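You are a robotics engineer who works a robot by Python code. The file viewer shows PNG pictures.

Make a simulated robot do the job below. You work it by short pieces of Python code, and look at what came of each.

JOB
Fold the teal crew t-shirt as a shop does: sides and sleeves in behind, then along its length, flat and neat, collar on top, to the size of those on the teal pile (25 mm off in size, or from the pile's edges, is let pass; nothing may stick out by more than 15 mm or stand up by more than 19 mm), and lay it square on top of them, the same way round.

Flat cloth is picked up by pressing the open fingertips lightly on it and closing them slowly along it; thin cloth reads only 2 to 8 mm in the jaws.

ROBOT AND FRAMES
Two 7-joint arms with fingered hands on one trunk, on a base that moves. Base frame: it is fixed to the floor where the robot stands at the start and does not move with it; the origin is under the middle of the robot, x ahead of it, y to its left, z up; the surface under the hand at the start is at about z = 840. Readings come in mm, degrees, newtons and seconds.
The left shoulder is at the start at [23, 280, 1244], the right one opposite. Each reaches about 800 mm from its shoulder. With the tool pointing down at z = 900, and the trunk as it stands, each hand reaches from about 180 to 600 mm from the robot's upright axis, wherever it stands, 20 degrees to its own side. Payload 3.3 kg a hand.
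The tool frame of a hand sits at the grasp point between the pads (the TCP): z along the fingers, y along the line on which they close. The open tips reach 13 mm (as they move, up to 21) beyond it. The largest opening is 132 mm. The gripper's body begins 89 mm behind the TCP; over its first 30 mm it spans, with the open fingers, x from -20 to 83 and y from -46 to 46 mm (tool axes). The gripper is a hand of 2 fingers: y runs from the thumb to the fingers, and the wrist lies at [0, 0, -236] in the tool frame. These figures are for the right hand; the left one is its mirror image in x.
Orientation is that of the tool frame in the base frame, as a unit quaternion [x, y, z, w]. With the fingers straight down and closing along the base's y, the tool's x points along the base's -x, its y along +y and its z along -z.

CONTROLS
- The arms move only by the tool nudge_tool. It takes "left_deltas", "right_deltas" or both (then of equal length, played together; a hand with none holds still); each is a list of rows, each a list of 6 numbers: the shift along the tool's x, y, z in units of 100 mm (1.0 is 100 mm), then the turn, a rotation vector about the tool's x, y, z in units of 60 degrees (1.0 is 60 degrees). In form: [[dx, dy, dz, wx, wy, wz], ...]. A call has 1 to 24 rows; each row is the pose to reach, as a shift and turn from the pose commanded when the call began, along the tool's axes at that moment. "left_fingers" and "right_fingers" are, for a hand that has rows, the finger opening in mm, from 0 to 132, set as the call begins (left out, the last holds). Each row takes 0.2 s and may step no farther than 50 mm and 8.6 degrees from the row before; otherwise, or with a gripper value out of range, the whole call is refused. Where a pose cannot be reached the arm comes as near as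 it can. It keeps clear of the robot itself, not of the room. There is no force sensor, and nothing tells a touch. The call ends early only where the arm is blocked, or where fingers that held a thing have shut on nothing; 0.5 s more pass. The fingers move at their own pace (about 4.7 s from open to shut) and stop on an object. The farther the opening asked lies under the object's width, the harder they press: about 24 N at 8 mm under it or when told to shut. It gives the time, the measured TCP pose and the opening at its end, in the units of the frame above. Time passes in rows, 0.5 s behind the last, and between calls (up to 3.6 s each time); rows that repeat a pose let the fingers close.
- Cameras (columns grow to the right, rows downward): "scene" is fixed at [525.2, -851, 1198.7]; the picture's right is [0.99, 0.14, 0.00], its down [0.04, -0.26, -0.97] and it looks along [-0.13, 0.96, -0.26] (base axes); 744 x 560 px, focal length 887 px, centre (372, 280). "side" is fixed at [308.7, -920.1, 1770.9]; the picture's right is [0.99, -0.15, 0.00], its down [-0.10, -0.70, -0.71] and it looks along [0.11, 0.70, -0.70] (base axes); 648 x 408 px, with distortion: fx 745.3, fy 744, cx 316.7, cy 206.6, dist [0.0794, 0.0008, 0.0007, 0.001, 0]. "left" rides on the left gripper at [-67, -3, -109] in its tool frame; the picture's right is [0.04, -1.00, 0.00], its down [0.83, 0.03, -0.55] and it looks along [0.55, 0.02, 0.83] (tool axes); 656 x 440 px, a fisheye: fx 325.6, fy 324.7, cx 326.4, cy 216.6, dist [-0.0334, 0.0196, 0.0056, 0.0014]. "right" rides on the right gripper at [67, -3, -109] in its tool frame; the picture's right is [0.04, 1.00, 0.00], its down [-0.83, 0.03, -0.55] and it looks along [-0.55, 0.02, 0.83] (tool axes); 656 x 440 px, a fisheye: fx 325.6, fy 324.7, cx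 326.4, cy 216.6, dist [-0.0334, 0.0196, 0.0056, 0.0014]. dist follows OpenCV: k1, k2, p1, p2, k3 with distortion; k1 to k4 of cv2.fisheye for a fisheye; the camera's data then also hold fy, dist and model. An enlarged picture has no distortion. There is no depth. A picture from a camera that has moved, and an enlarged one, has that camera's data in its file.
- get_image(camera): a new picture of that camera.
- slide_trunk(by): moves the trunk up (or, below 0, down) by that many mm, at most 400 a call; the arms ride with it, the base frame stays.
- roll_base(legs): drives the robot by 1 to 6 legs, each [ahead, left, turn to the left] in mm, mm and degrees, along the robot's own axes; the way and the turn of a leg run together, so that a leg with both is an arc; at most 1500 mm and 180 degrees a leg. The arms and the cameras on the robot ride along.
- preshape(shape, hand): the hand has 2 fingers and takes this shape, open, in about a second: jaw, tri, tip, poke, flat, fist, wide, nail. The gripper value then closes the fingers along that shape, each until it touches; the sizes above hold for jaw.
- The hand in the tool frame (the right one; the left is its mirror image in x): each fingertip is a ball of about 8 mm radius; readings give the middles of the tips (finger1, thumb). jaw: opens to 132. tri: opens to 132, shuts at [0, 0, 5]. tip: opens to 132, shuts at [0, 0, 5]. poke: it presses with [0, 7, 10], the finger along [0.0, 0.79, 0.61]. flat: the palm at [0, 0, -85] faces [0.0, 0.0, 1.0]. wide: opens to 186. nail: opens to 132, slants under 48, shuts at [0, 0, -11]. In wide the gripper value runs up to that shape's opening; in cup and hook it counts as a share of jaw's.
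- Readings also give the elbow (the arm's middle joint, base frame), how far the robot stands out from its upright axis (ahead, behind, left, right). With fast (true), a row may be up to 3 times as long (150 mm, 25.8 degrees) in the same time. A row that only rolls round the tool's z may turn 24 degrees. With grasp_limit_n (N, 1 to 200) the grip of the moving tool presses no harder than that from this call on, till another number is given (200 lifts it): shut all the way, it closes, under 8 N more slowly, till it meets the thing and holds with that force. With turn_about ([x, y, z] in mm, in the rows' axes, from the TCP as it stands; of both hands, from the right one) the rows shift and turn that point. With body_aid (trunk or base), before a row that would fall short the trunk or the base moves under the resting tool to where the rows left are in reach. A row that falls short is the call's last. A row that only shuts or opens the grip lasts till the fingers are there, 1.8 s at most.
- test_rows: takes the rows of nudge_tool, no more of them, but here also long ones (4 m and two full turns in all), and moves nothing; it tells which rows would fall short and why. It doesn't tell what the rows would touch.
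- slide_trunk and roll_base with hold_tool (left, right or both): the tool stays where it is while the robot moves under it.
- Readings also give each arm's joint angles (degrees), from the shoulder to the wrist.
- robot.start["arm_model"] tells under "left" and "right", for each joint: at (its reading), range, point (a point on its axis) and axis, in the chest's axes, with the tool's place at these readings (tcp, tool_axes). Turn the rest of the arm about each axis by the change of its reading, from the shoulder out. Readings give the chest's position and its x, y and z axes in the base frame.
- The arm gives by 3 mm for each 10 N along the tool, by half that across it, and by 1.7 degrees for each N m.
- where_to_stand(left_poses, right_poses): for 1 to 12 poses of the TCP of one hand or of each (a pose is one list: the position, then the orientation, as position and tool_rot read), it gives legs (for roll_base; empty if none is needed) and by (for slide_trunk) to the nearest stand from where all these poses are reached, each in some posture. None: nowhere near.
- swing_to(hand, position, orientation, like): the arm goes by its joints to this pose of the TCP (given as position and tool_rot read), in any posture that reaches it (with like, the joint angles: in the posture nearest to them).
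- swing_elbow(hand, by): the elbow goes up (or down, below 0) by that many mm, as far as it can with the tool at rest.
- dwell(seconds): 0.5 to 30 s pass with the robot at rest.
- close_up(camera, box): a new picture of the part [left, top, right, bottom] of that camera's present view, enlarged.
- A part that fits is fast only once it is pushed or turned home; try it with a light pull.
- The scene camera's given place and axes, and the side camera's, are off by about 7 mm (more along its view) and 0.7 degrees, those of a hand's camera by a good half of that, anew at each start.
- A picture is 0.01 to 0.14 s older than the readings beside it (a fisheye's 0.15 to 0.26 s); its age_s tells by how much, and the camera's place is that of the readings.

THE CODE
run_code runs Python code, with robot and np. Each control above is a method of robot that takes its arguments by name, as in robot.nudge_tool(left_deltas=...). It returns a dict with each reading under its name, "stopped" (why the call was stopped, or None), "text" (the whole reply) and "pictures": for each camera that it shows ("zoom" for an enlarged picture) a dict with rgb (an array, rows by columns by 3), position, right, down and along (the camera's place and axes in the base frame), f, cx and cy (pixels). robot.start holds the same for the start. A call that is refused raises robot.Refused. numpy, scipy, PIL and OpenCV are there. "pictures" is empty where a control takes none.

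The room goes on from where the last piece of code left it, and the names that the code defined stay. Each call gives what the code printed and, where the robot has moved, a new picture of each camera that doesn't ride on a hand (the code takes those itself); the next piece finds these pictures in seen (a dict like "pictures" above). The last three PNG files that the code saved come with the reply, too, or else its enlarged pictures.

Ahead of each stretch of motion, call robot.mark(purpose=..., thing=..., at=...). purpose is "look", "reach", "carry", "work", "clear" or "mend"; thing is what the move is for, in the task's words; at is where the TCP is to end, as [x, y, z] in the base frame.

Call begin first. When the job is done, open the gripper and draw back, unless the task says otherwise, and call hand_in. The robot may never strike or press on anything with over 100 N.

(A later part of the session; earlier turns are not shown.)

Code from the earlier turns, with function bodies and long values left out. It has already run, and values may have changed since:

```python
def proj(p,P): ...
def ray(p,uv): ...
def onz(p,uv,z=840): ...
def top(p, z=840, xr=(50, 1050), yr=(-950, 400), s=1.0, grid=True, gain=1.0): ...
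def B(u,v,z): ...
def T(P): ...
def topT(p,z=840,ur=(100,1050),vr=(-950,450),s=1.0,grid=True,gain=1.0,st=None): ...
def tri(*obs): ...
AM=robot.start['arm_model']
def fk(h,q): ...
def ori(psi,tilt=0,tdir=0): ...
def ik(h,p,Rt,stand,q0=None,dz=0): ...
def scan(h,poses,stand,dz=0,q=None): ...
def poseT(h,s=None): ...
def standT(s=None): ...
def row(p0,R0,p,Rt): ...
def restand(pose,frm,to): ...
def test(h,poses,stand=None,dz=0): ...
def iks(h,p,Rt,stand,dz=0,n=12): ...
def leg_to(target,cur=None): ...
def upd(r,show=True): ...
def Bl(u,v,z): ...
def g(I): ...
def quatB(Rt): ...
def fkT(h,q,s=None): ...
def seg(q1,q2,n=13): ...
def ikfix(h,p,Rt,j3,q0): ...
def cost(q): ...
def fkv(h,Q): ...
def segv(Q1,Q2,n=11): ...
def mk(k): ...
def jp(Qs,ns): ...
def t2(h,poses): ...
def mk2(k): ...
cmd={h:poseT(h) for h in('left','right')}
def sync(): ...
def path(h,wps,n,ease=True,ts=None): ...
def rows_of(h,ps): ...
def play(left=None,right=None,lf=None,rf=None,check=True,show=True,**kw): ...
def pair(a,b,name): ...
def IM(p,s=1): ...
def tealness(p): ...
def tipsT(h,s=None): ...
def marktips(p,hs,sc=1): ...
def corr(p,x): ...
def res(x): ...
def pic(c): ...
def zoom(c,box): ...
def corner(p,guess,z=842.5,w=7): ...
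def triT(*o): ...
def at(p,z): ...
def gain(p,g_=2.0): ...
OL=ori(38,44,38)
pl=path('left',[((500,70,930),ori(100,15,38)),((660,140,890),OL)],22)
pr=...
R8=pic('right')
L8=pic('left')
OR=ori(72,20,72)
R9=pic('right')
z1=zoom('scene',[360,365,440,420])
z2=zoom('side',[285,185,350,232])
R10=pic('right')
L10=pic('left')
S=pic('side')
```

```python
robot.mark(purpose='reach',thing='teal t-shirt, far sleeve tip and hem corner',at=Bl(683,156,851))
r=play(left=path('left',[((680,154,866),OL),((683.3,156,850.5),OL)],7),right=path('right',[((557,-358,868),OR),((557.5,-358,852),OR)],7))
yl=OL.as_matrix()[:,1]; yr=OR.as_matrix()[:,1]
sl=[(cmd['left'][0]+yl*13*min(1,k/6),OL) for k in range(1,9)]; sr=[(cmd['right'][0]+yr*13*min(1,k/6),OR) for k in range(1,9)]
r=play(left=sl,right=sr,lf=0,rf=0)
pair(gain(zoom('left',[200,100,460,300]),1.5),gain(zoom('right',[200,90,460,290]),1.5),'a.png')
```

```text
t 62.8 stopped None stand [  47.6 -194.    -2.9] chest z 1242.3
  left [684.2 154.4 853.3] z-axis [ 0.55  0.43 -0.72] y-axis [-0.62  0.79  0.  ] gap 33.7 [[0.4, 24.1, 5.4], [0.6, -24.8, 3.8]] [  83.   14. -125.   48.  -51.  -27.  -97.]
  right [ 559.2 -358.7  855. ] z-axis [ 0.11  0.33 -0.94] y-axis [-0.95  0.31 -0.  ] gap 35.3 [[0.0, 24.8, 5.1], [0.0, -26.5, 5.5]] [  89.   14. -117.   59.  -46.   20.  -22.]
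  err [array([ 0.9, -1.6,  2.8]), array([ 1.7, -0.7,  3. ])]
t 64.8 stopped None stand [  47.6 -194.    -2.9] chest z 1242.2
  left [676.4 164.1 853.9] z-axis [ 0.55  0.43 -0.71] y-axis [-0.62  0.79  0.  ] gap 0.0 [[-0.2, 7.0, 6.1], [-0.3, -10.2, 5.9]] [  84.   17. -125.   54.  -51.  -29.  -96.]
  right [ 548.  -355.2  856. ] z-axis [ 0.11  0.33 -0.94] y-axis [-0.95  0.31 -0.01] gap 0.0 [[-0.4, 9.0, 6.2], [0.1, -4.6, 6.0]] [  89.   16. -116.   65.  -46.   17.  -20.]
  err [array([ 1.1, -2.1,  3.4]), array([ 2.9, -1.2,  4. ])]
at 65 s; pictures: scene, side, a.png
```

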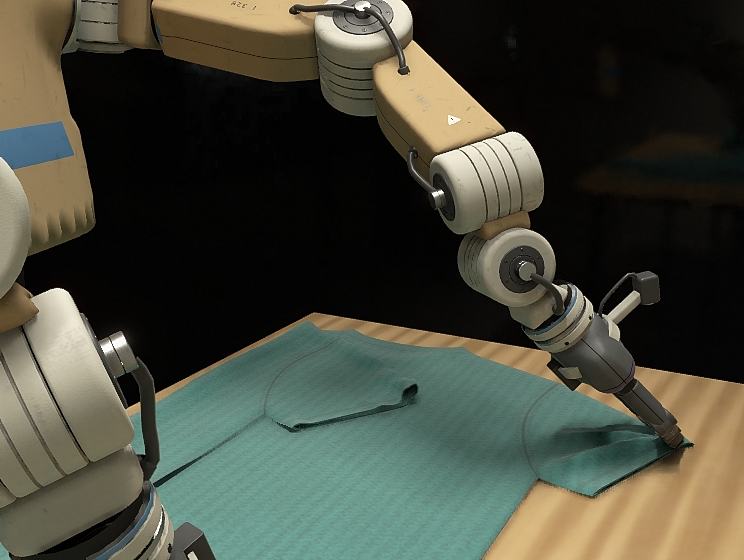

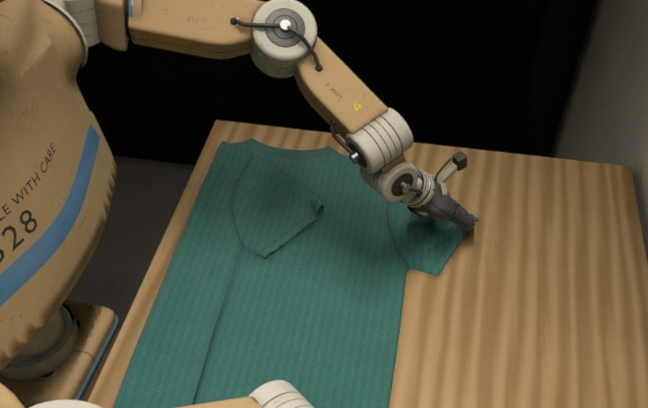

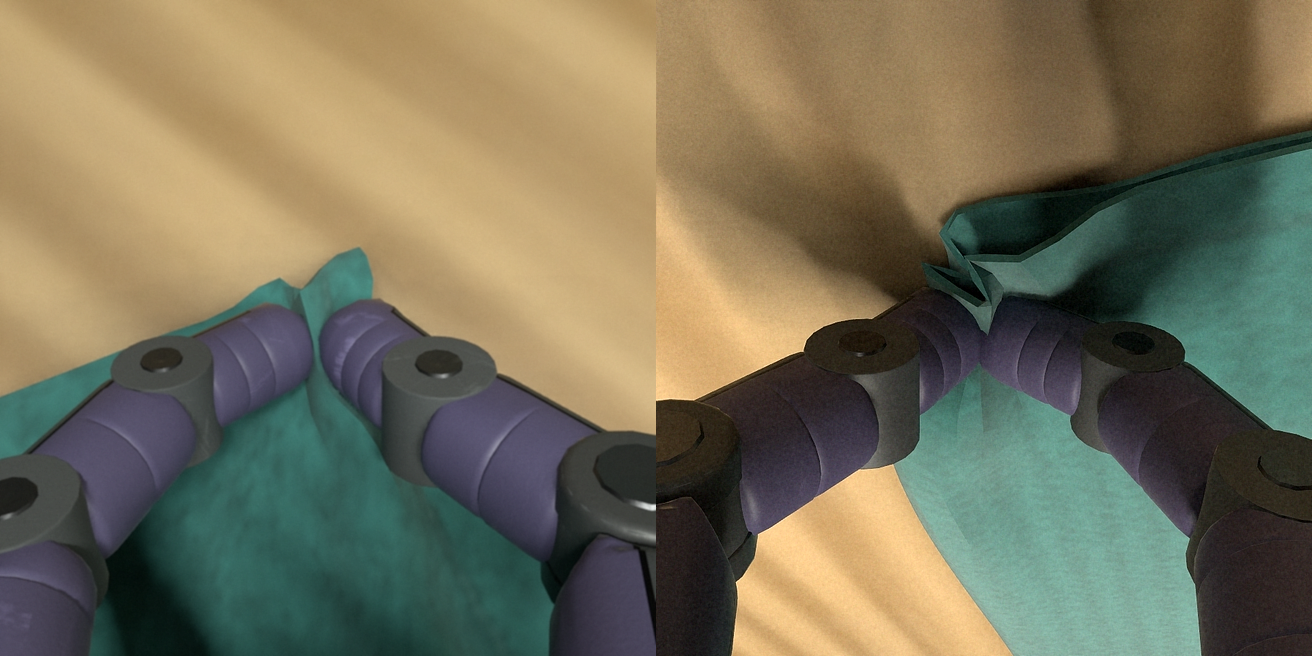

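```python
robot.mark(purpose='work',thing='teal t-shirt, fold the far side and sleeve in',at=Bl(480,165,1020))
ts=np.linspace(0,1,5)
pl=path('left',[((662,165,900),ori(42,42,38)),((622,165,958),ori(55,34,38)),((558,165,1002),ori(72,22,38)),((482,165,1020),ori(90,10,30))],13,ts=ts)
pr=path('right',[((541,-354,870),ori(74,19,72)),((527,-353,887),ori(78,15,65)),((507,-353,899),ori(84,12,45)),((484,-353,904),ori(90,10,10))],13,ts=ts)
r=play(left=pl,right=pr)
pair(IM(pic('left')),IM(pic('right')),'a.png')
```

```text
Traceback (most recent call last):
  File "code41", line 6, in <module>
    r=play(left=pl,right=pr)
  File "code22", line 26, in play
    r=robot.nudge_tool(**a,**kw)
Refused: row 8 steps farther than a row can; nothing moved
at 65 s; pictures: scene, side
```

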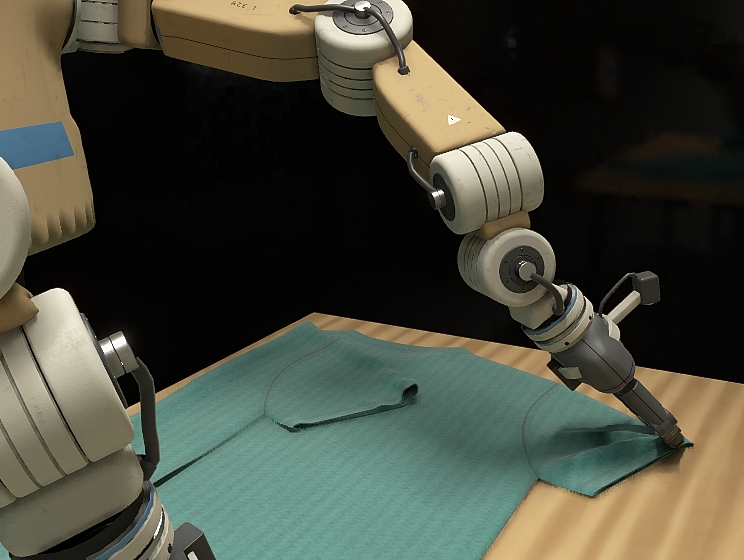

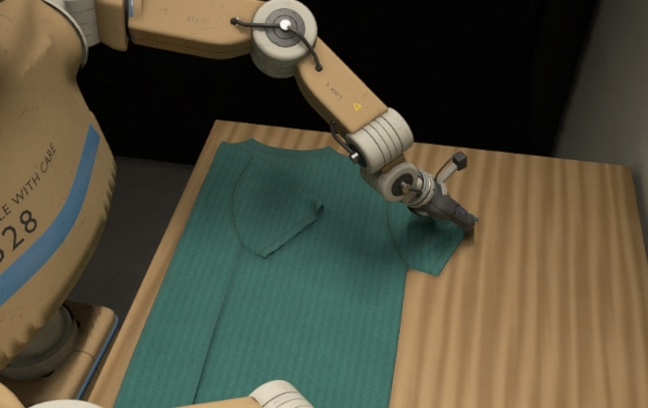

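```python
def maxstep(h,ps):
    q=[cmd[h]]+list(ps)
    return max(np.linalg.norm(np.array(b[0])-a[0]) for a,b in zip(q,q[1:])), max(np.degrees((a[1].inv()*b[1]).magnitude()) for a,b in zip(q,q[1:]))
def go(left=None,right=None,n=6,ts=None,ease=True,**kw):
    while True:
        P={h:path(h,w,n,ease,ts) for h,w in(('left',left),('right',right)) if w is not None}
        ms=np.array([maxstep(h,p) for h,p in P.items()]).max(0)
        if (ms[0]<47 and ms[1]<8.0) or n>=24: break
        n+=1
    return play(**P,**kw)
r=go(left=[((662,165,900),ori(42,42,38)),((622,165,958),ori(55,34,38)),((558,165,1002),ori(72,22,38)),((482,165,1020),ori(90,10,30))],
     right=[((541,-354,870),ori(74,19,72)),((527,-353,887),ori(78,15,65)),((507,-353,899),ori(84,12,45)),((484,-353,904),ori(90,10,10))],n=14,ts=np.linspace(0,1,5))
pair(IM(pic('left')),IM(pic('right')),'a.png')
```

```text
t 68.9 stopped None stand [  47.6 -194.    -2.9] chest z 1243.2
  left [ 481.9  164.1 1021.1] z-axis [ 0.15  0.09 -0.98] y-axis [-0.99  0.01 -0.15] gap 0.0 [[-0.2, 7.0, 6.1], [0.2, -8.8, 5.6]] [ 127.   46. -125.  107.  -76.   10.  -32.]
  right [ 485.7 -353.   904.7] z-axis [ 0.17  0.03 -0.98] y-axis [-0.98  0.01 -0.17] gap 0.0 [[0.3, 10.2, 6.0], [0.3, -3.7, 5.4]] [ 103.   12. -120.   93.  -58.    1.  -12.]
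  err [array([-0.1, -0.9,  1.1]), array([ 1.7, -0. ,  0.7])]
at 69 s; pictures: scene, side, a.png
```

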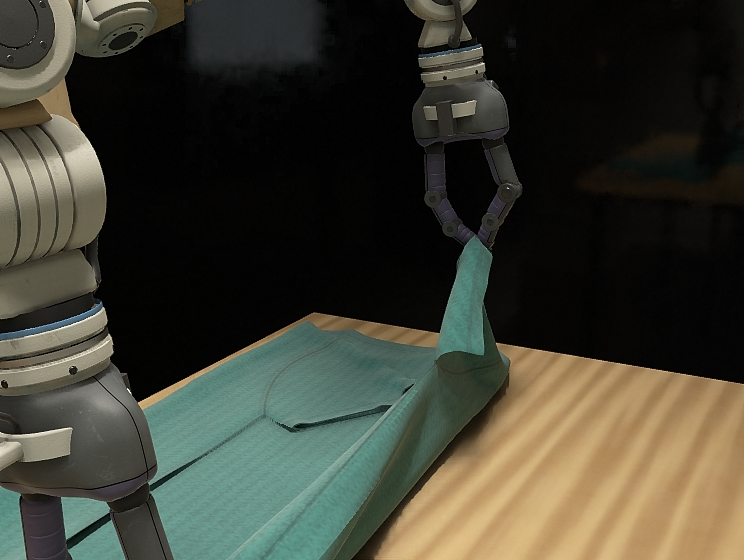

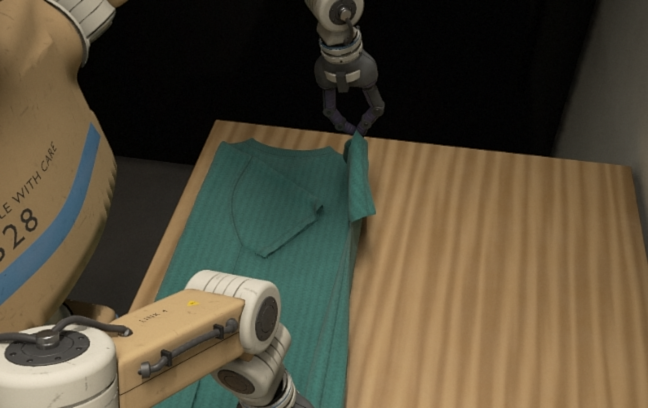

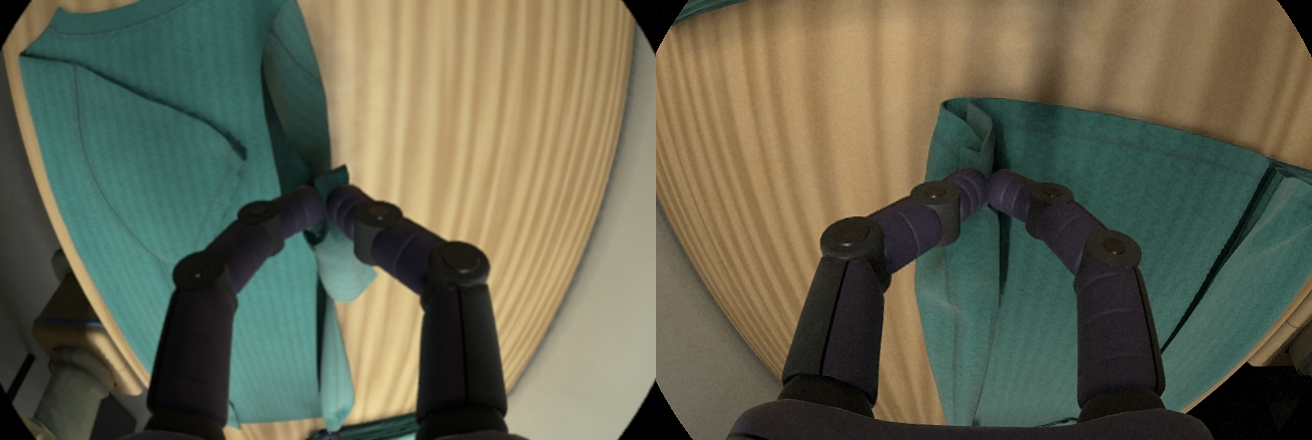

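```python
robot.mark(purpose='work',thing='teal t-shirt, fold the far side and sleeve in',at=Bl(288,165,878))
r=go(left=[((412,165,998),ori(98,8,20)),((352,165,955),ori(106,6,10)),((312,165,912),ori(112,5,0)),((289,165,878),ori(116,5,0))],
     right=[((464,-353,900),ori(93,16,5)),((447,-353,890),ori(96,21,0)),((437,-353,879),ori(98,25,0)),((430,-353,870),ori(100,28,0))],n=14,ts=np.linspace(0,1,5))
S=pic('side'); R11=pic('right'); L11=pic('left')
pair(IM(L11),IM(R11),'a.png')
pair(topT(S,z=847,ur=(170,560),vr=(-250,360),s=1.4),topT(R11,z=847,ur=(170,560),vr=(-430,-80),s=1.4,gain=1.3),'b.png')
```

```text
t 73.3 stopped None stand [  47.6 -194.    -2.9] chest z 1243.9
  left [289.4 163.8 878.9] z-axis [ 0.09  0.   -1.  ] y-axis [-0.9  -0.44 -0.08] gap 0.0 [[-0.2, 7.0, 6.1], [0.2, -8.8, 5.6]] [ 104.   71. -128.  144.  -69.  -22.    7.]
  right [ 431.2 -353.9  870.4] z-axis [ 0.47 -0.   -0.88] y-axis [-0.87 -0.17 -0.46] gap 0.0 [[0.3, 10.2, 6.0], [0.3, -3.7, 5.4]] [  98.    8. -126.  118.  -62.  -36.    5.]
  err [array([ 0.4, -1.2,  0.9]), array([ 1.2, -0.9,  0.4])]
at 73 s; pictures: scene, side, a.png, b.png
```

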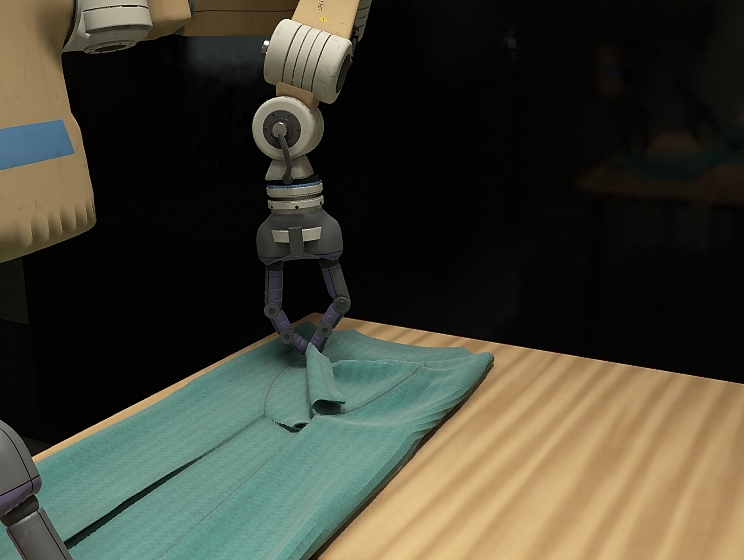

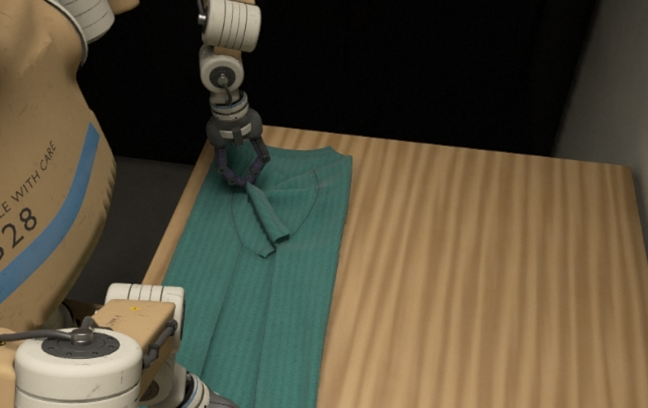

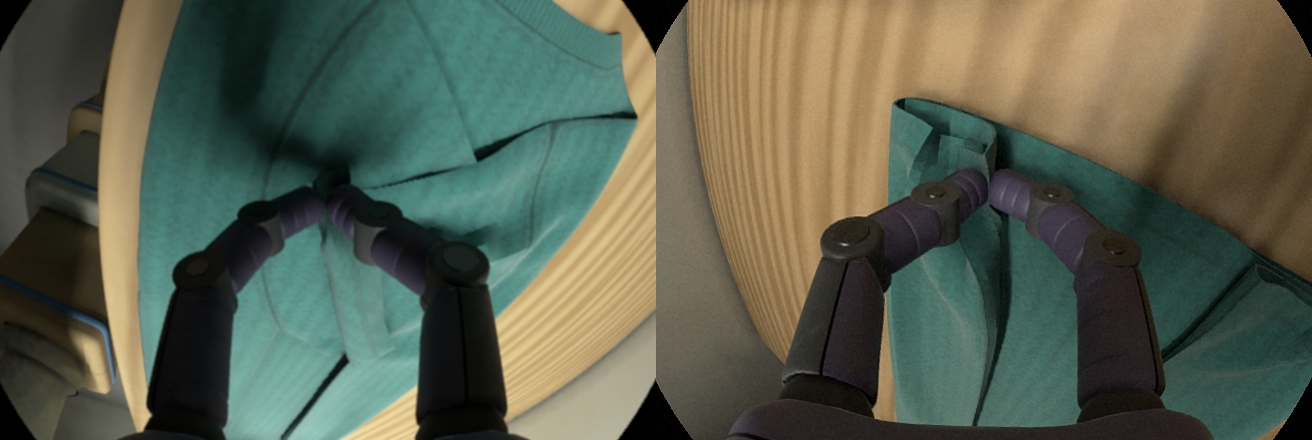

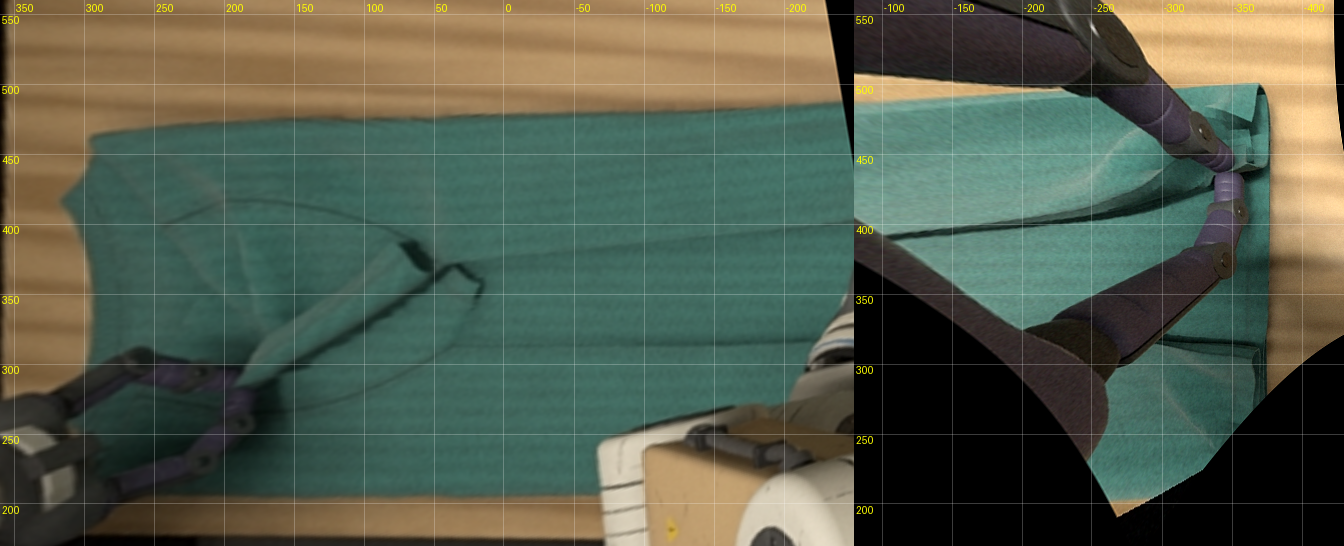

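```python
r=go(left=[((289,167,870),ori(116,2,0))],right=[((404,-354,866),ori(100,32,0))],n=5)
S=pic('side'); R11=pic('right'); L11=pic('left')
pair(gain(zoom('left',[200,100,560,380]),1.3),gain(zoom('right',[180,60,480,330]),1.5),'a.png')
pair(topT(S,z=847,ur=(170,560),vr=(-250,360),s=1.4),topT(R11,z=849,ur=(170,560),vr=(-430,-80),s=1.4,gain=1.3),'b.png')
```

```text
t 74.7 stopped None stand [  47.6 -194.    -2.9] chest z 1243.9
  left [289.8 166.3 870.5] z-axis [ 0.04 -0.   -1.  ] y-axis [-0.9  -0.44 -0.03] gap 0.0 [[-0.2, 7.0, 6.1], [0.2, -8.8, 5.6]] [ 103.   70. -128.  140.  -68.  -19.    4.]
  right [ 405.9 -355.1  866.4] z-axis [ 0.53  0.   -0.85] y-axis [-0.84 -0.18 -0.52] gap 0.0 [[0.3, 10.2, 6.0], [0.3, -3.7, 5.4]] [  96.    2. -129.  124.  -70.  -45.   20.]
  err [array([ 0.8, -0.7,  0.5]), array([ 1.9, -1.1,  0.4])]
at 75 s; pictures: scene, side, a.png, b.png
```

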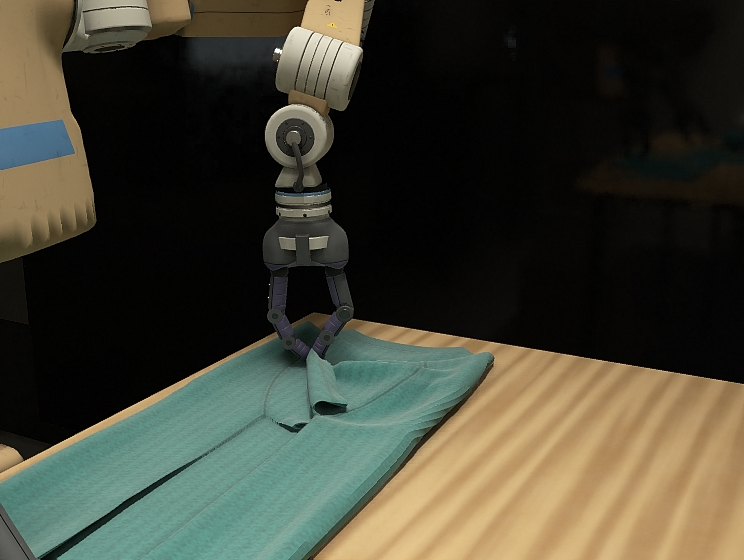

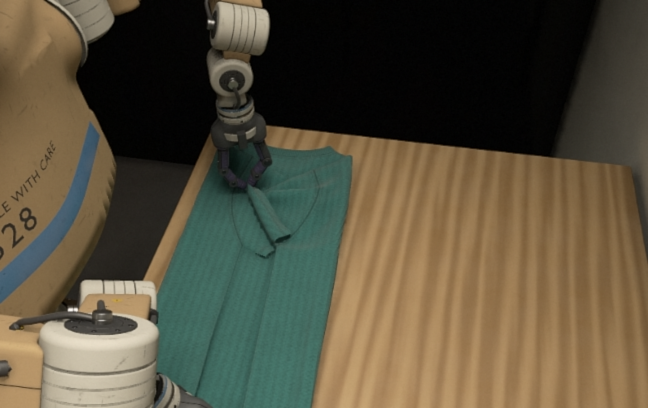

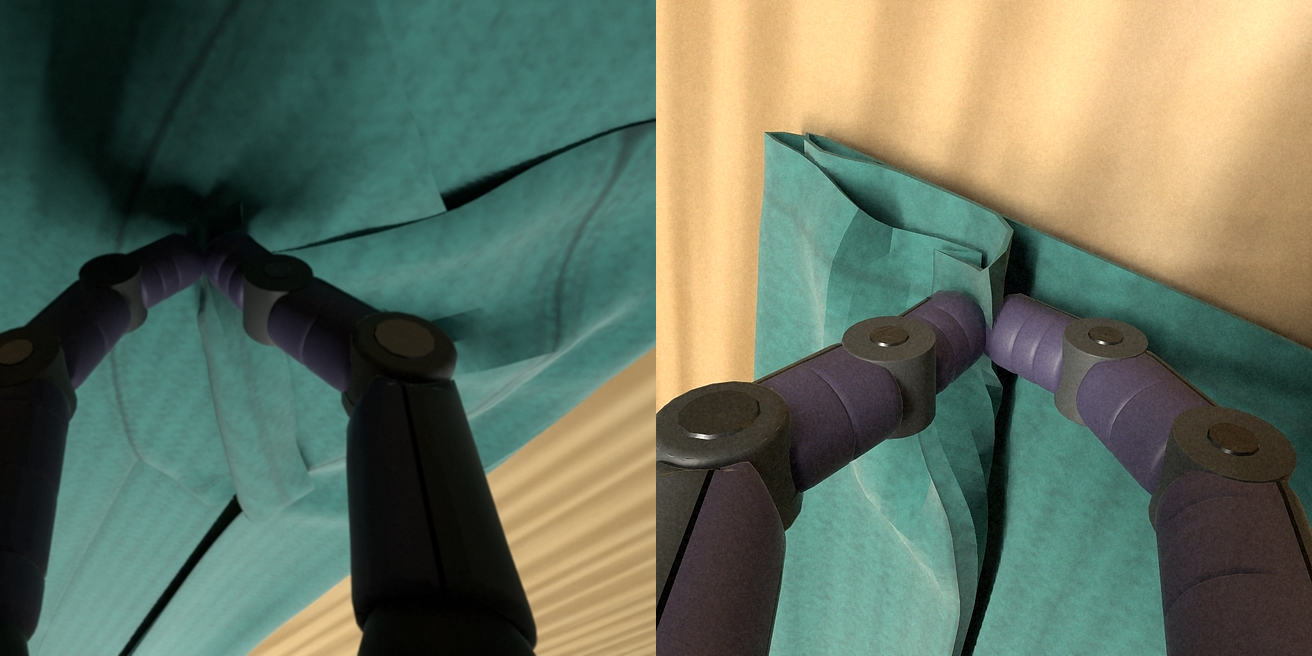

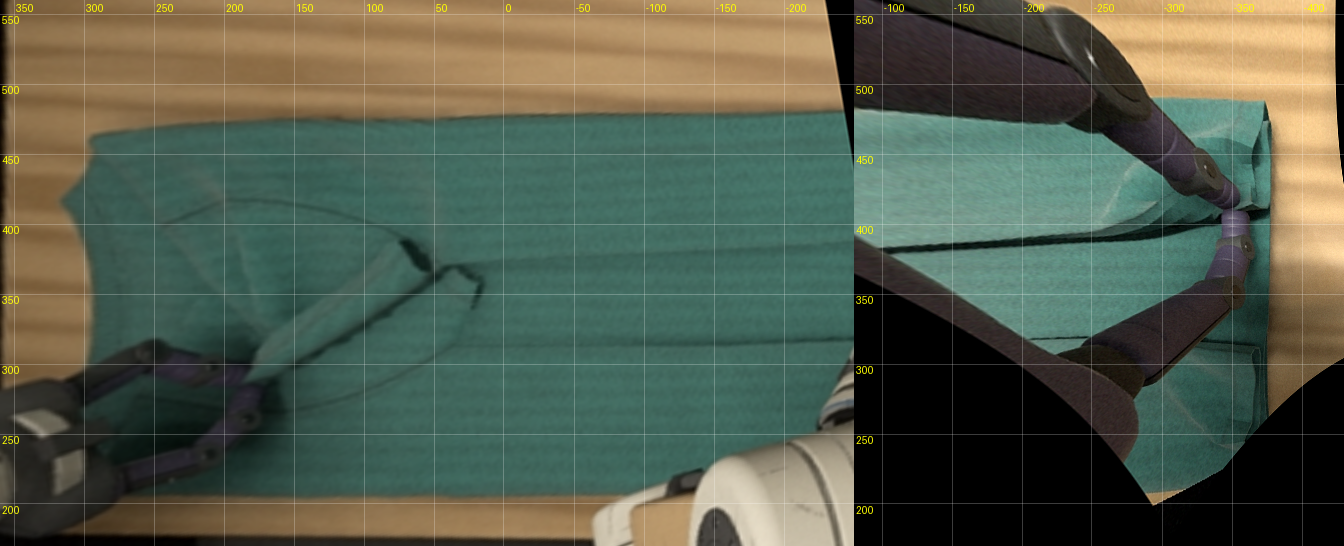

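```python
robot.mark(purpose='clear',thing='teal t-shirt, far sleeve and side',at=Bl(330,150,935))
r=go(left=[((288,166,873),ori(114,0,0)),((286,162,895),ori(105,4,180)),((300,150,915),ori(92,4,180)),((335,140,930),ori(75,0,0))],
     right=[((400,-354,869),ori(98,20,0)),((380,-354,869),ori(95,3,0)),((355,-354,871),ori(92,0,0)),((350,-350,925),ori(90,0,0))],n=16,ts=np.array([0,0.32,0.58,0.76,1]),ease=False,lf=60,rf=34)
z1=zoom('scene',[240,320,510,450]); z2=zoom('side',[200,140,370,275]); pair(gain(z1,1.3),gain(z2,1.3),'a.png')
R12=pic('right'); L12=pic('left')
pair(topT(L12,z=852,ur=(190,500),vr=(-20,330),s=2),topT(R12,z=849,ur=(190,500),vr=(-430,-150),s=2,gain=1.3),'b.png')
z5=zoom('right',[150,60,330,220]); gain(z5,1.7).save('c.png')
```

```text
t 78.4 stopped None stand [  47.6 -194.    -2.9] chest z 1244.6
  left [335.7 139.1 930.7] z-axis [-0.  0. -1.] y-axis [-0.97  0.26  0.01] gap 60.1 [[-0.2, 38.3, 5.0], [1.0, -39.2, 3.8]] [ 111.   60. -119.  136.  -75.   -1.  -29.]
  right [ 351.6 -350.9  925.6] z-axis [ 0.  0. -1.] y-axis [-1.    0.01 -0.  ] gap 34.0 [[0.0, 24.5, 4.9], [0.4, -24.7, 5.4]] [ 107.   14. -114.  119.  -65.    4.   10.]
  err [array([ 0.7, -0.9,  0.7]), array([ 1.6, -0.9,  0.6])]
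at 78 s; pictures: scene, side, a.png, b.png, c.png
```

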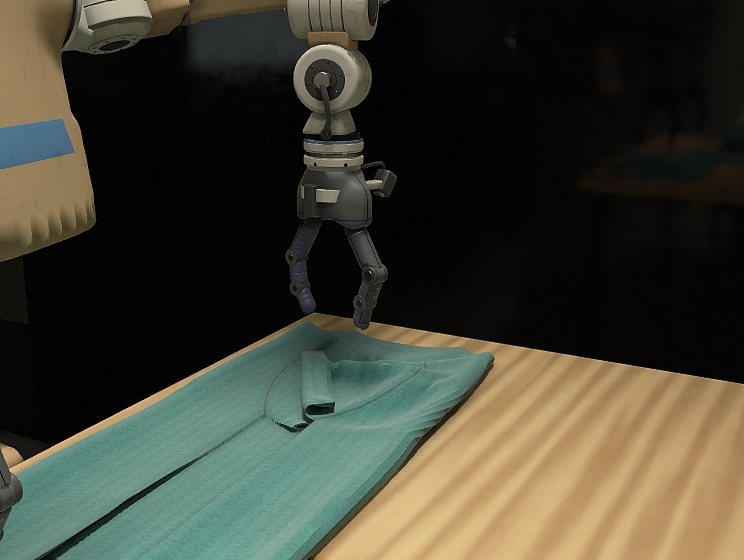

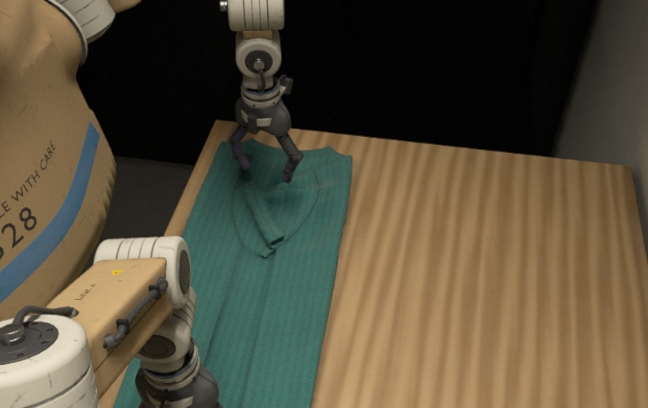

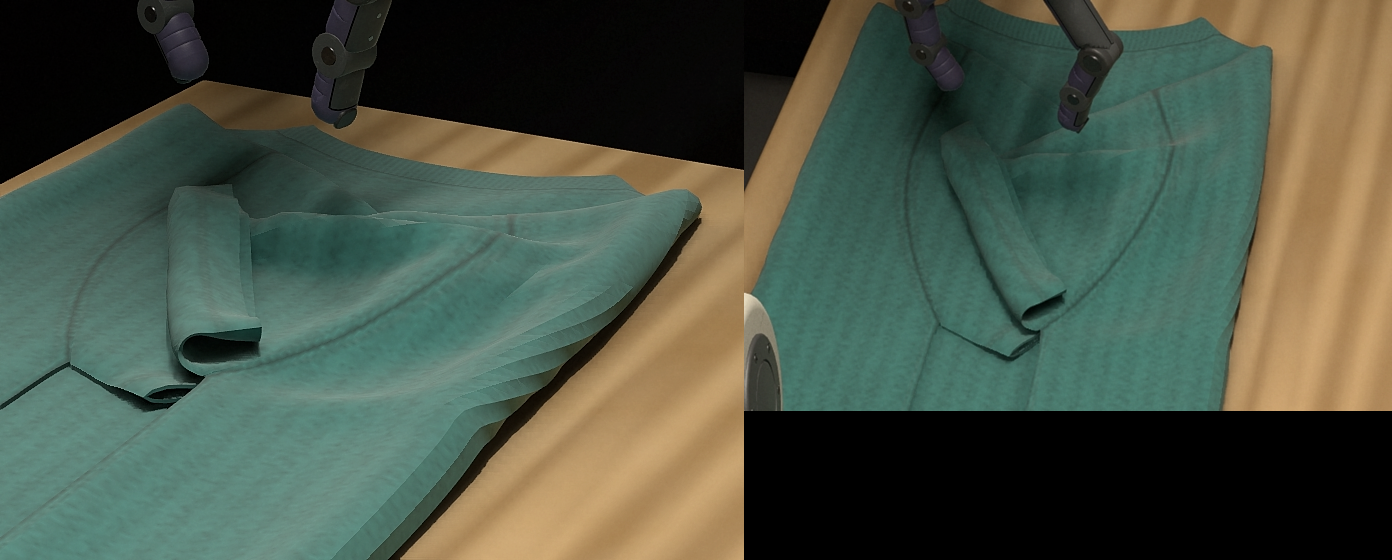

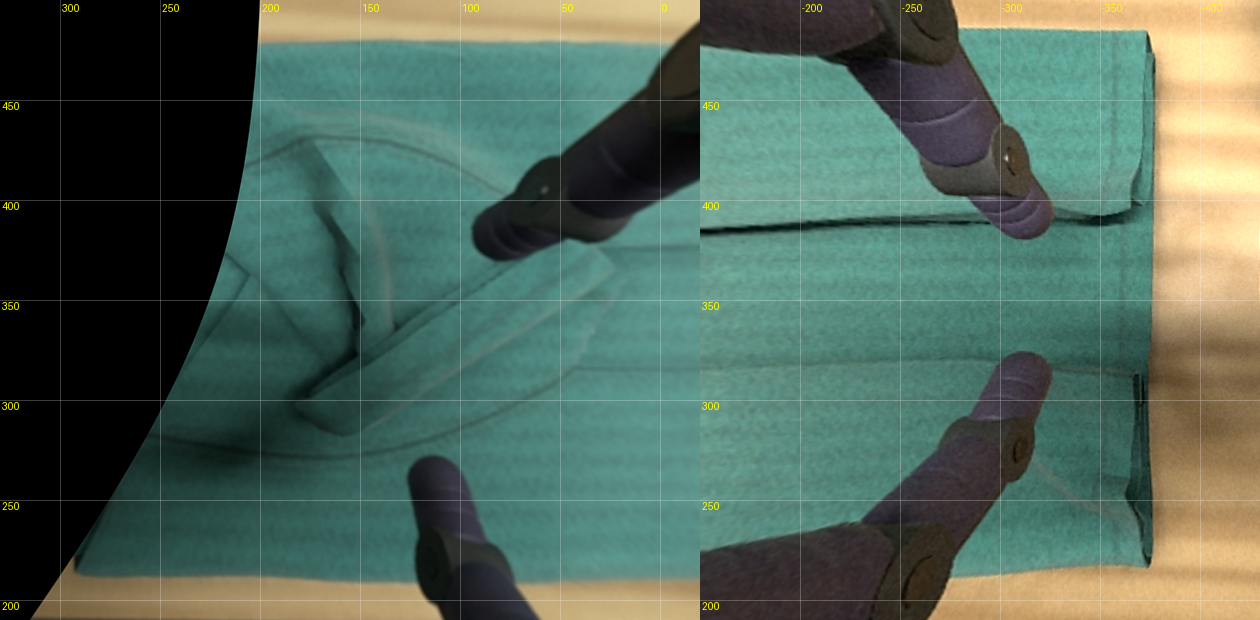

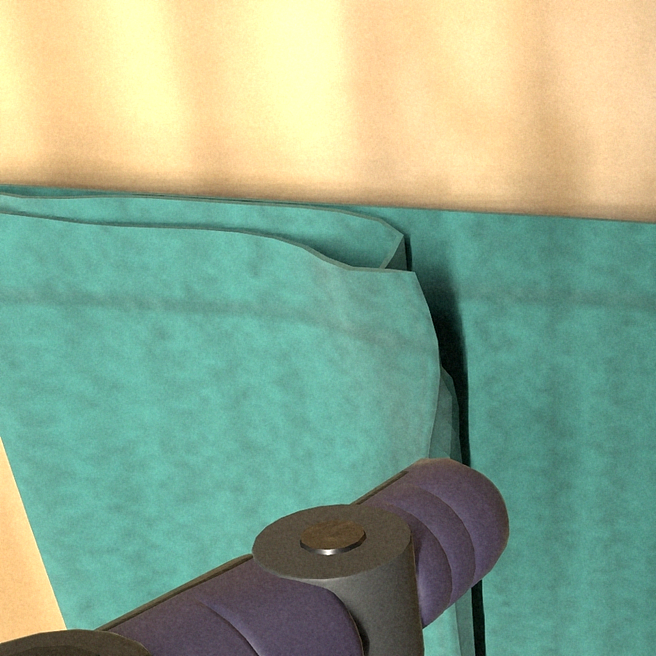

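```python
z3=zoom('left',[170,0,470,240]); gain(z3,1.3).save('a.png')
print('low corner',triT((z1,(261,328)),(z2,(321,293))))
print('tip',triT((z1,(232,184)),(z2,(228,122))))
print('armpit',triT((z1,(205,377)),(z2,(296,331))))
print('seam top',triT((z1,(511,216)),(z2,(411,88))))
print('seam ridge',triT((z1,(513,234)),(z2,(428,144))))
print('far sh',triT((z1,(695,194)),(z2,(526,47))))
print('near sh',triT((z1,(192,105)),(z2,(134,4))))
pair(topT(z2,z=856,ur=(190,500),vr=(-20,330),s=2,gain=1.4),topT(z1,z=856,ur=(190,500),vr=(-20,330),s=2,gain=1.4),'b.png')
```

```text
low corner (array([384.3,  52.7, 864.6]), [0.8, 0.8])
tip (array([302. , 178.1, 865.3]), [0.3, 0.3])
armpit (array([373.1,  33.9, 851.5]), [0.2, 0.2])
seam top (array([398.7, 245.5, 846.3]), [1.0, 1.0])
seam ridge (array([422.5, 184.2, 861.7]), [2.1, 2.1])
far sh (array([464.2, 287.7, 853.2]), [0.5, 0.5])
near sh (array([215.4, 289.3, 854.3]), [2.2, 2.2])
at 78 s; pictures: a.png, b.png
```

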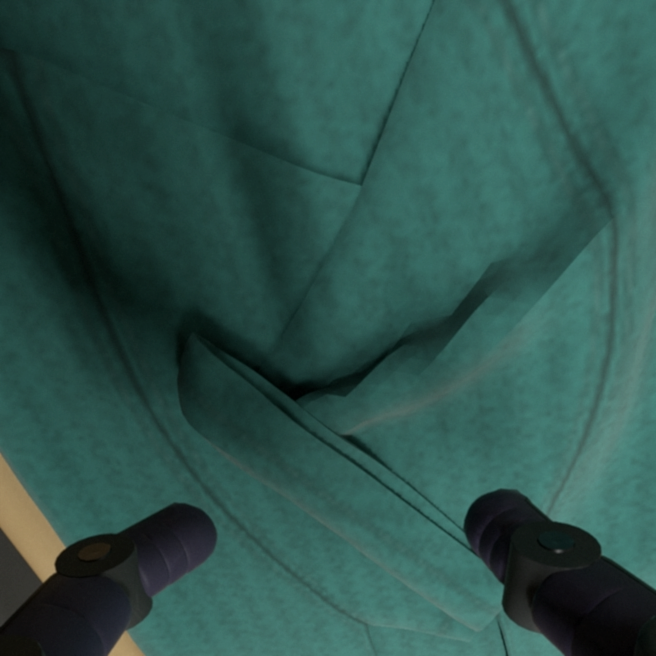

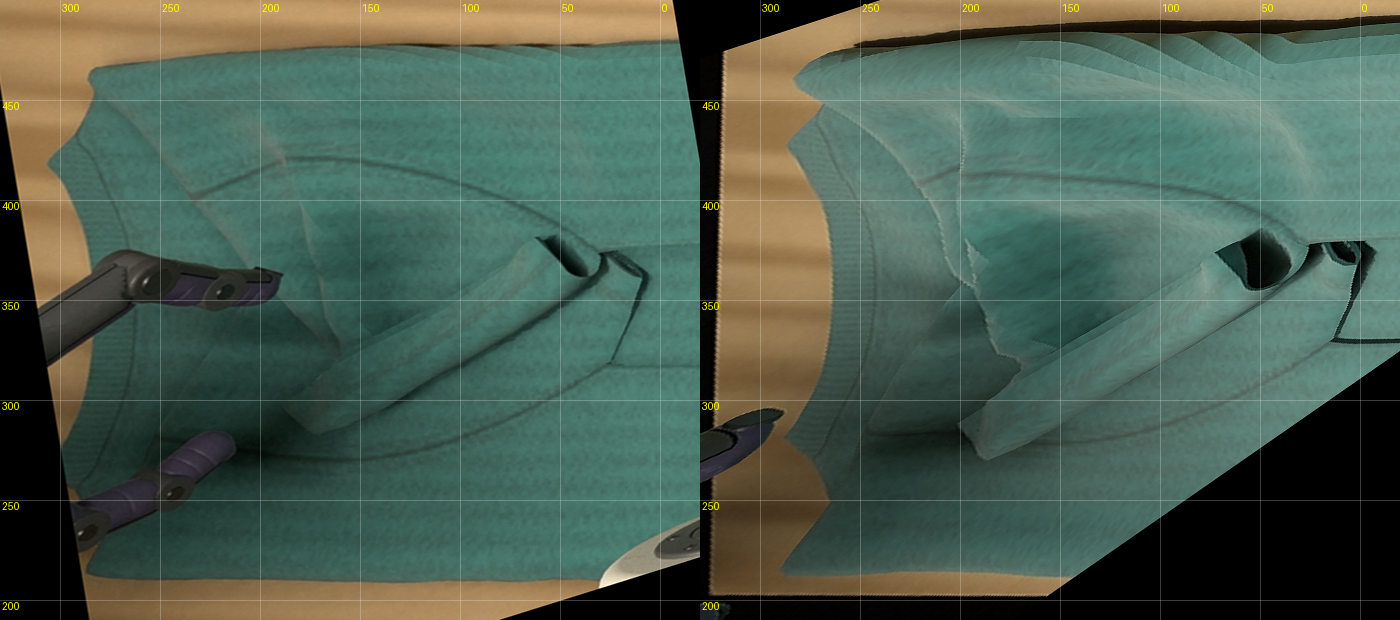

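```python
nrm=np.array([-0.85,-0.53,0]); m=np.array([350,101,0.])
robot.mark(purpose='work',thing='teal t-shirt, smooth the far cuff',at=Bl(*at(m+nrm*68,866)))
r=go(left=[(at(m-nrm*24,895),ori(36)),(at(m-nrm*23,867),ori(32)),(at(m+nrm*22,866),ori(32,3,212)),(at(m+nrm*66,865),ori(32,8,212)),(at(m+nrm*72,895),ori(32,10,212))],n=22,ts=np.array([0,0.28,0.42,0.64,0.86,1]),ease=False,lf=48)
z1=zoom('scene',[220,310,510,450]); z2=zoom('side',[190,140,370,275]); pair(gain(z1,1.3),gain(z2,1.3),'a.png')
L12=pic('left'); pair(IM(L12),topT(z2,z=852,ur=(190,500),vr=(-20,330),s=2,gain=1.4),'b.png')
```

```text
t 83.1 stopped None stand [  47.6 -194.    -2.9] chest z 1243.8
  left [289.   61.8 896. ] z-axis [-0.14 -0.09 -0.99] y-axis [-0.53  0.85 -0.  ] gap 47.5 [[0.4, 31.9, 5.1], [-0.4, -32.2, 5.0]] [ 102.   48. -119.  137.  -65.   -2.  -61.]
  right [ 351.6 -351.   925.4] z-axis [ 0.  0. -1.] y-axis [-1.  0. -0.] gap 34.0 [[0.0, 24.5, 4.9], [0.4, -24.7, 5.4]] [ 107.   14. -114.  119.  -65.    4.   10.]
  err [array([ 0.2, -1. ,  1. ]), array([ 1.6, -1. ,  0.4])]
at 83 s; pictures: scene, side, a.png, b.png
```

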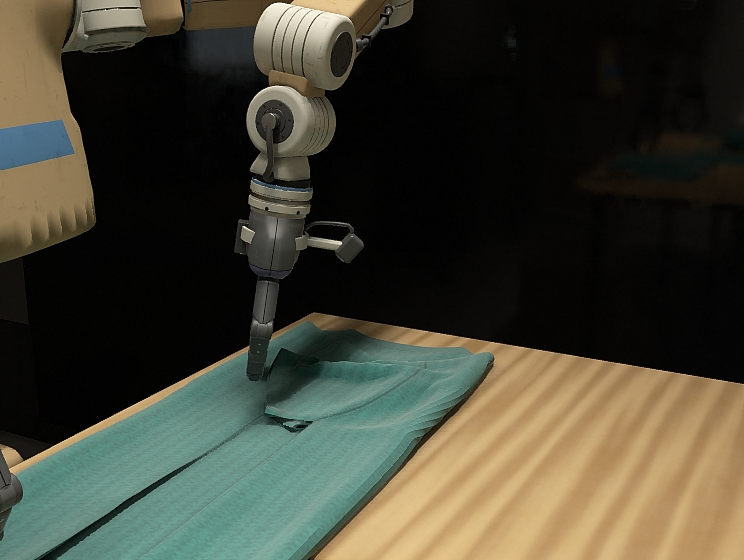

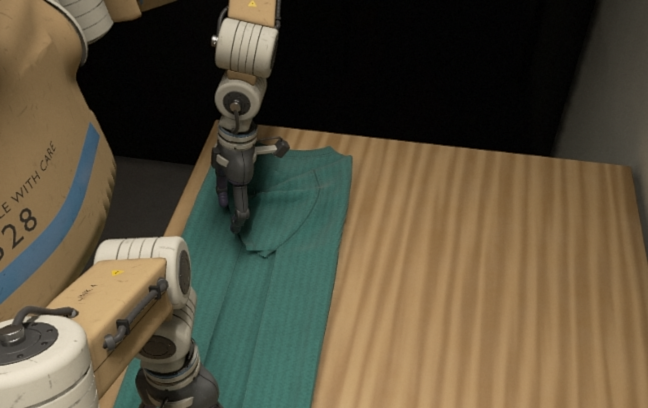

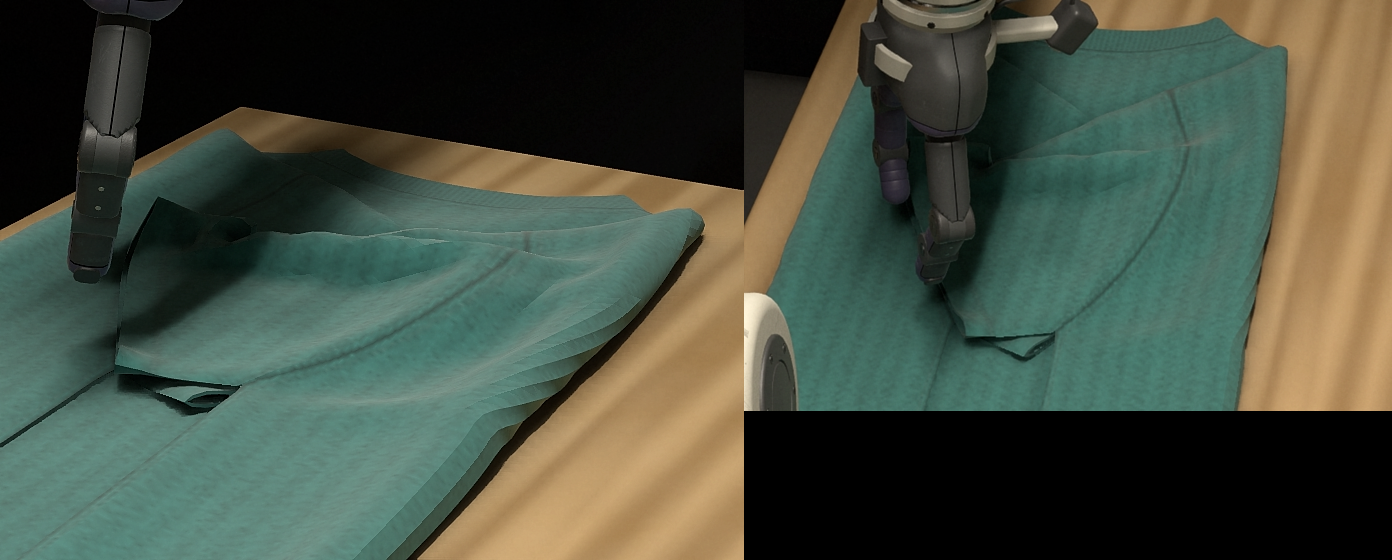

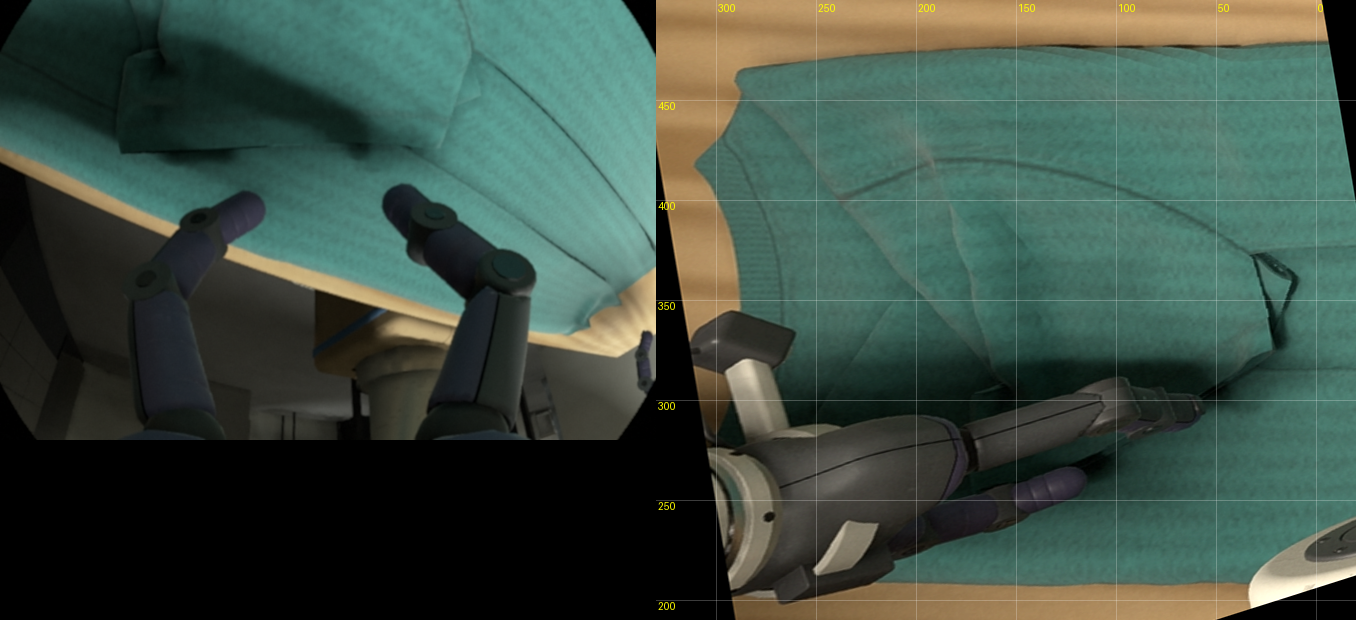

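```python
qL=[105,30,-120,100,-65,0,20]; qR_=[100,20,-120,100,-62,0,-70]
for hd in (50,58):
  st=(20,0,hd); print('heading',hd)
  for d,z,t in ((110,853,0),(130,853,0),(130,1080,0),(200,950,0),(320,1085,0),(340,1085,10),(320,870,0),(300,870,-20),(200,1230,0)):
    a,ea=ik('left',(232,d,z),ori(180,t,90),st,qL); b,eb=ik('right',(462,d,z),ori(180,t,90),st,qR_)
    print(d,z,t,a.round(),round(ea),b.round(),round(eb))
st=(52,-591,0); print('pile')
for u,z,t in ((400,1260,0),(550,1260,35),(765,1240,60),(765,1240,75),(780,1240,75),(650,1100,55),(550,1000,45),(465,915,35),(465,915,0)):
    a,ea=ik('left',(u,-591+115,z),ori(90,t,0),st,[110,10,-130,60,-60,0,-10]); b,eb=ik('right',(u,-591-115,z),ori(90,t,0),st,[110,10,-130,60,-60,0,-10])
    print(u,z,t,a.round(),round(ea),b.round(),round(eb))
```

```text
heading 50
110 853 0 [ 74. -22. -95.  81. -83. -15.  52.] 22 [  97.   32. -122.  102.  -61.   -1.  -62.] 0
130 853 0 [ 76. -22. -96.  79. -83. -13.  51.] 14 [  96.   29. -121.   97.  -61.    1.  -63.] 0
130 1080 0 [136. -22. -99.  90. -59.  41.  70.] 3 [ 126.   31. -111.  101.  -82.   29.  -63.] 0
200 950 0 [ 104.  -17. -102.   87.  -74.   14.   55.] 0 [ 107.   18. -117.   84.  -70.   17.  -65.] 0
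320 1085 0 [ 123.   -6. -105.   76.  -81.   35.   30.] 0 [ 118.  -13. -146.   38.  -64.   63.  -75.] 15
340 1085 10 [ 124.   -9. -106.   78.  -83.   29.   33.] 0 [ 120.   -8. -142.   46.  -51.   56.  -64.] 0
320 870 0 [  94.   -7. -114.   75.  -67.   10.   33.] 0 [  89.  -15. -146.   25.  -54.   46.  -72.] 10
300 870 -20 [  91.   -2. -115.   65.  -60.   29.   22.] 0 [  90.  -17. -146.   28.  -65.   45.  -77.] 56
200 1230 0 [ 156.  -21. -114.   66.  -69.   75.   39.] 0 [ 144.   -3. -146.   57.  -83.   72.  -93.] 6
heading 58
110 853 0 [ 70. -22. -92.  81. -83. -20.  42.] 39 [  99.   44. -125.  113.  -61.   -6.  -56.] 0
130 853 0 [ 72. -22. -93.  79. -83. -18.  41.] 32 [  98.   41. -124.  109.  -61.   -4.  -57.] 0
130 1080 0 [137. -22. -98.  91. -54.  39.  67.] 21 [ 131.   42. -114.  114.  -83.   29.  -55.] 0
200 950 0 [ 97. -22. -94.  78. -83.   7.  42.] 8 [ 109.   32. -117.   98.  -71.   13.  -57.] 0
320 1085 0 [ 126.  -19. -114.   63.  -74.   45.   22.] 0 [ 124.   -3. -146.   53.  -62.   59.  -68.] 0
340 1085 10 [ 126.  -20. -111.   64.  -79.   35.   23.] 0 [ 120.    9. -121.   59.  -72.   35.  -71.] 0
320 870 0 [  94.  -19. -119.   60.  -64.   18.   25.] 0 [  95.    1. -134.   47.  -57.   32.  -69.] 0
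300 870 -20 [  93.  -18. -129.   50.  -51.   44.   21.] 0 [  90.  -10. -146.   30.  -70.   47.  -78.] 35
200 1230 0 [ 162.  -22. -128.   72.   -9.   79.   79.] 4 [ 150.    9. -143.   72.  -83.   65.  -84.] 0
pile
400 1260 0 [ 158.   -5. -130.   75.  -74.   75.  -26.] 0 [ 158.   -6. -131.   75.  -73.   76.  -24.] 0
550 1260 35 [ 143.    6. -110.   80.  -76.   20.  -16.] 0 [ 143.    5. -109.   79.  -76.   20.  -16.] 0
765 1240 60 [ 122.   -8. -133.   42.  -44.    5.  -27.] 0 [ 122.   -9. -133.   41.  -44.    6.  -26.] 0
765 1240 75 [ 123.   -1. -132.   64.  -37.  -24.  -19.] 0 [ 122.   -3. -132.   63.  -37.  -23.  -19.] 0
780 1240 75 [ 121.   -3. -134.   57.  -35.  -20.  -21.] 0 [ 120.   -4. -134.   56.  -35.  -20.  -21.] 0
650 1100 55 [ 120.    5. -123.   91.  -55.  -26.   -5.] 0 [ 120.    4. -123.   90.  -55.  -26.   -4.] 0
550 1000 45 [ 114.    4. -123.  109.  -63.  -31.   14.] 0 [ 114.    3. -123.  108.  -64.  -31.   14.] 0
465 915 35 [ 106.   -1. -126.  116.  -66.  -34.   26.] 0 [ 105.   -2. -126.  115.  -66.  -33.   26.] 0
465 915 0 [ 104.    4. -120.   83.  -63.   17.  -11.] 0 [ 104.    3. -120.   82.  -63.   17.  -11.] 0
at 83 s; pictures: none, as the robot has not moved
```

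```python
import copy
AM0=copy.deepcopy(AM)
AM=copy.deepcopy(AM0)
for h in AM: AM[h]['range'][1][0]=-15
for hd in (25,32,40,47):
  for tl,tr in ((0,0),(5,22)):
    st=(22,0,hd); out=[]
    for z in (853,1080):
      ok=''
      for d in range(40,420,30):
        a,ea=ik('left',(232,d,z),ori(180,tl,0),st,qL); b,eb=ik('right',(462,d,z),ori(180,tr,0),st,qR_)
        ok+='%d '%d if max(ea,eb)<1 else ('l ' if ea>=1 else 'r ')
      out.append(ok)
    print(hd,tl,tr,' | '.join(out))
```

```text
25 0 0 l l 100 130 r r r r r r r r r  | l 70 100 130 r r r r r r r r r 
25 5 22 l l 100 130 r r r r r r r r r  | l 70 100 130 r r r r r r r r r 
32 0 0 l l l 130 160 r r r r r r r r  | l l 100 130 160 r r r r r r r r 
32 5 22 l l l 130 160 190 r r r r r r r  | l l 100 130 160 r r r r r r r r 
40 0 0 l l l l 160 190 220 r r r r r r  | l l l l 160 190 220 r r r r r r 
40 5 22 l l l l 160 190 220 250 r r r r r  | l l l 130 160 190 220 r r r r r r 
47 0 0 l l l l l l 220 250 280 r r r r  | l l l l l 190 220 250 r r r r r 
47 5 22 l l l l l 190 220 250 280 310 r r r  | l l l l 160 190 220 250 r r r r r
at 83 s; pictures: none, as the robot has not moved
```

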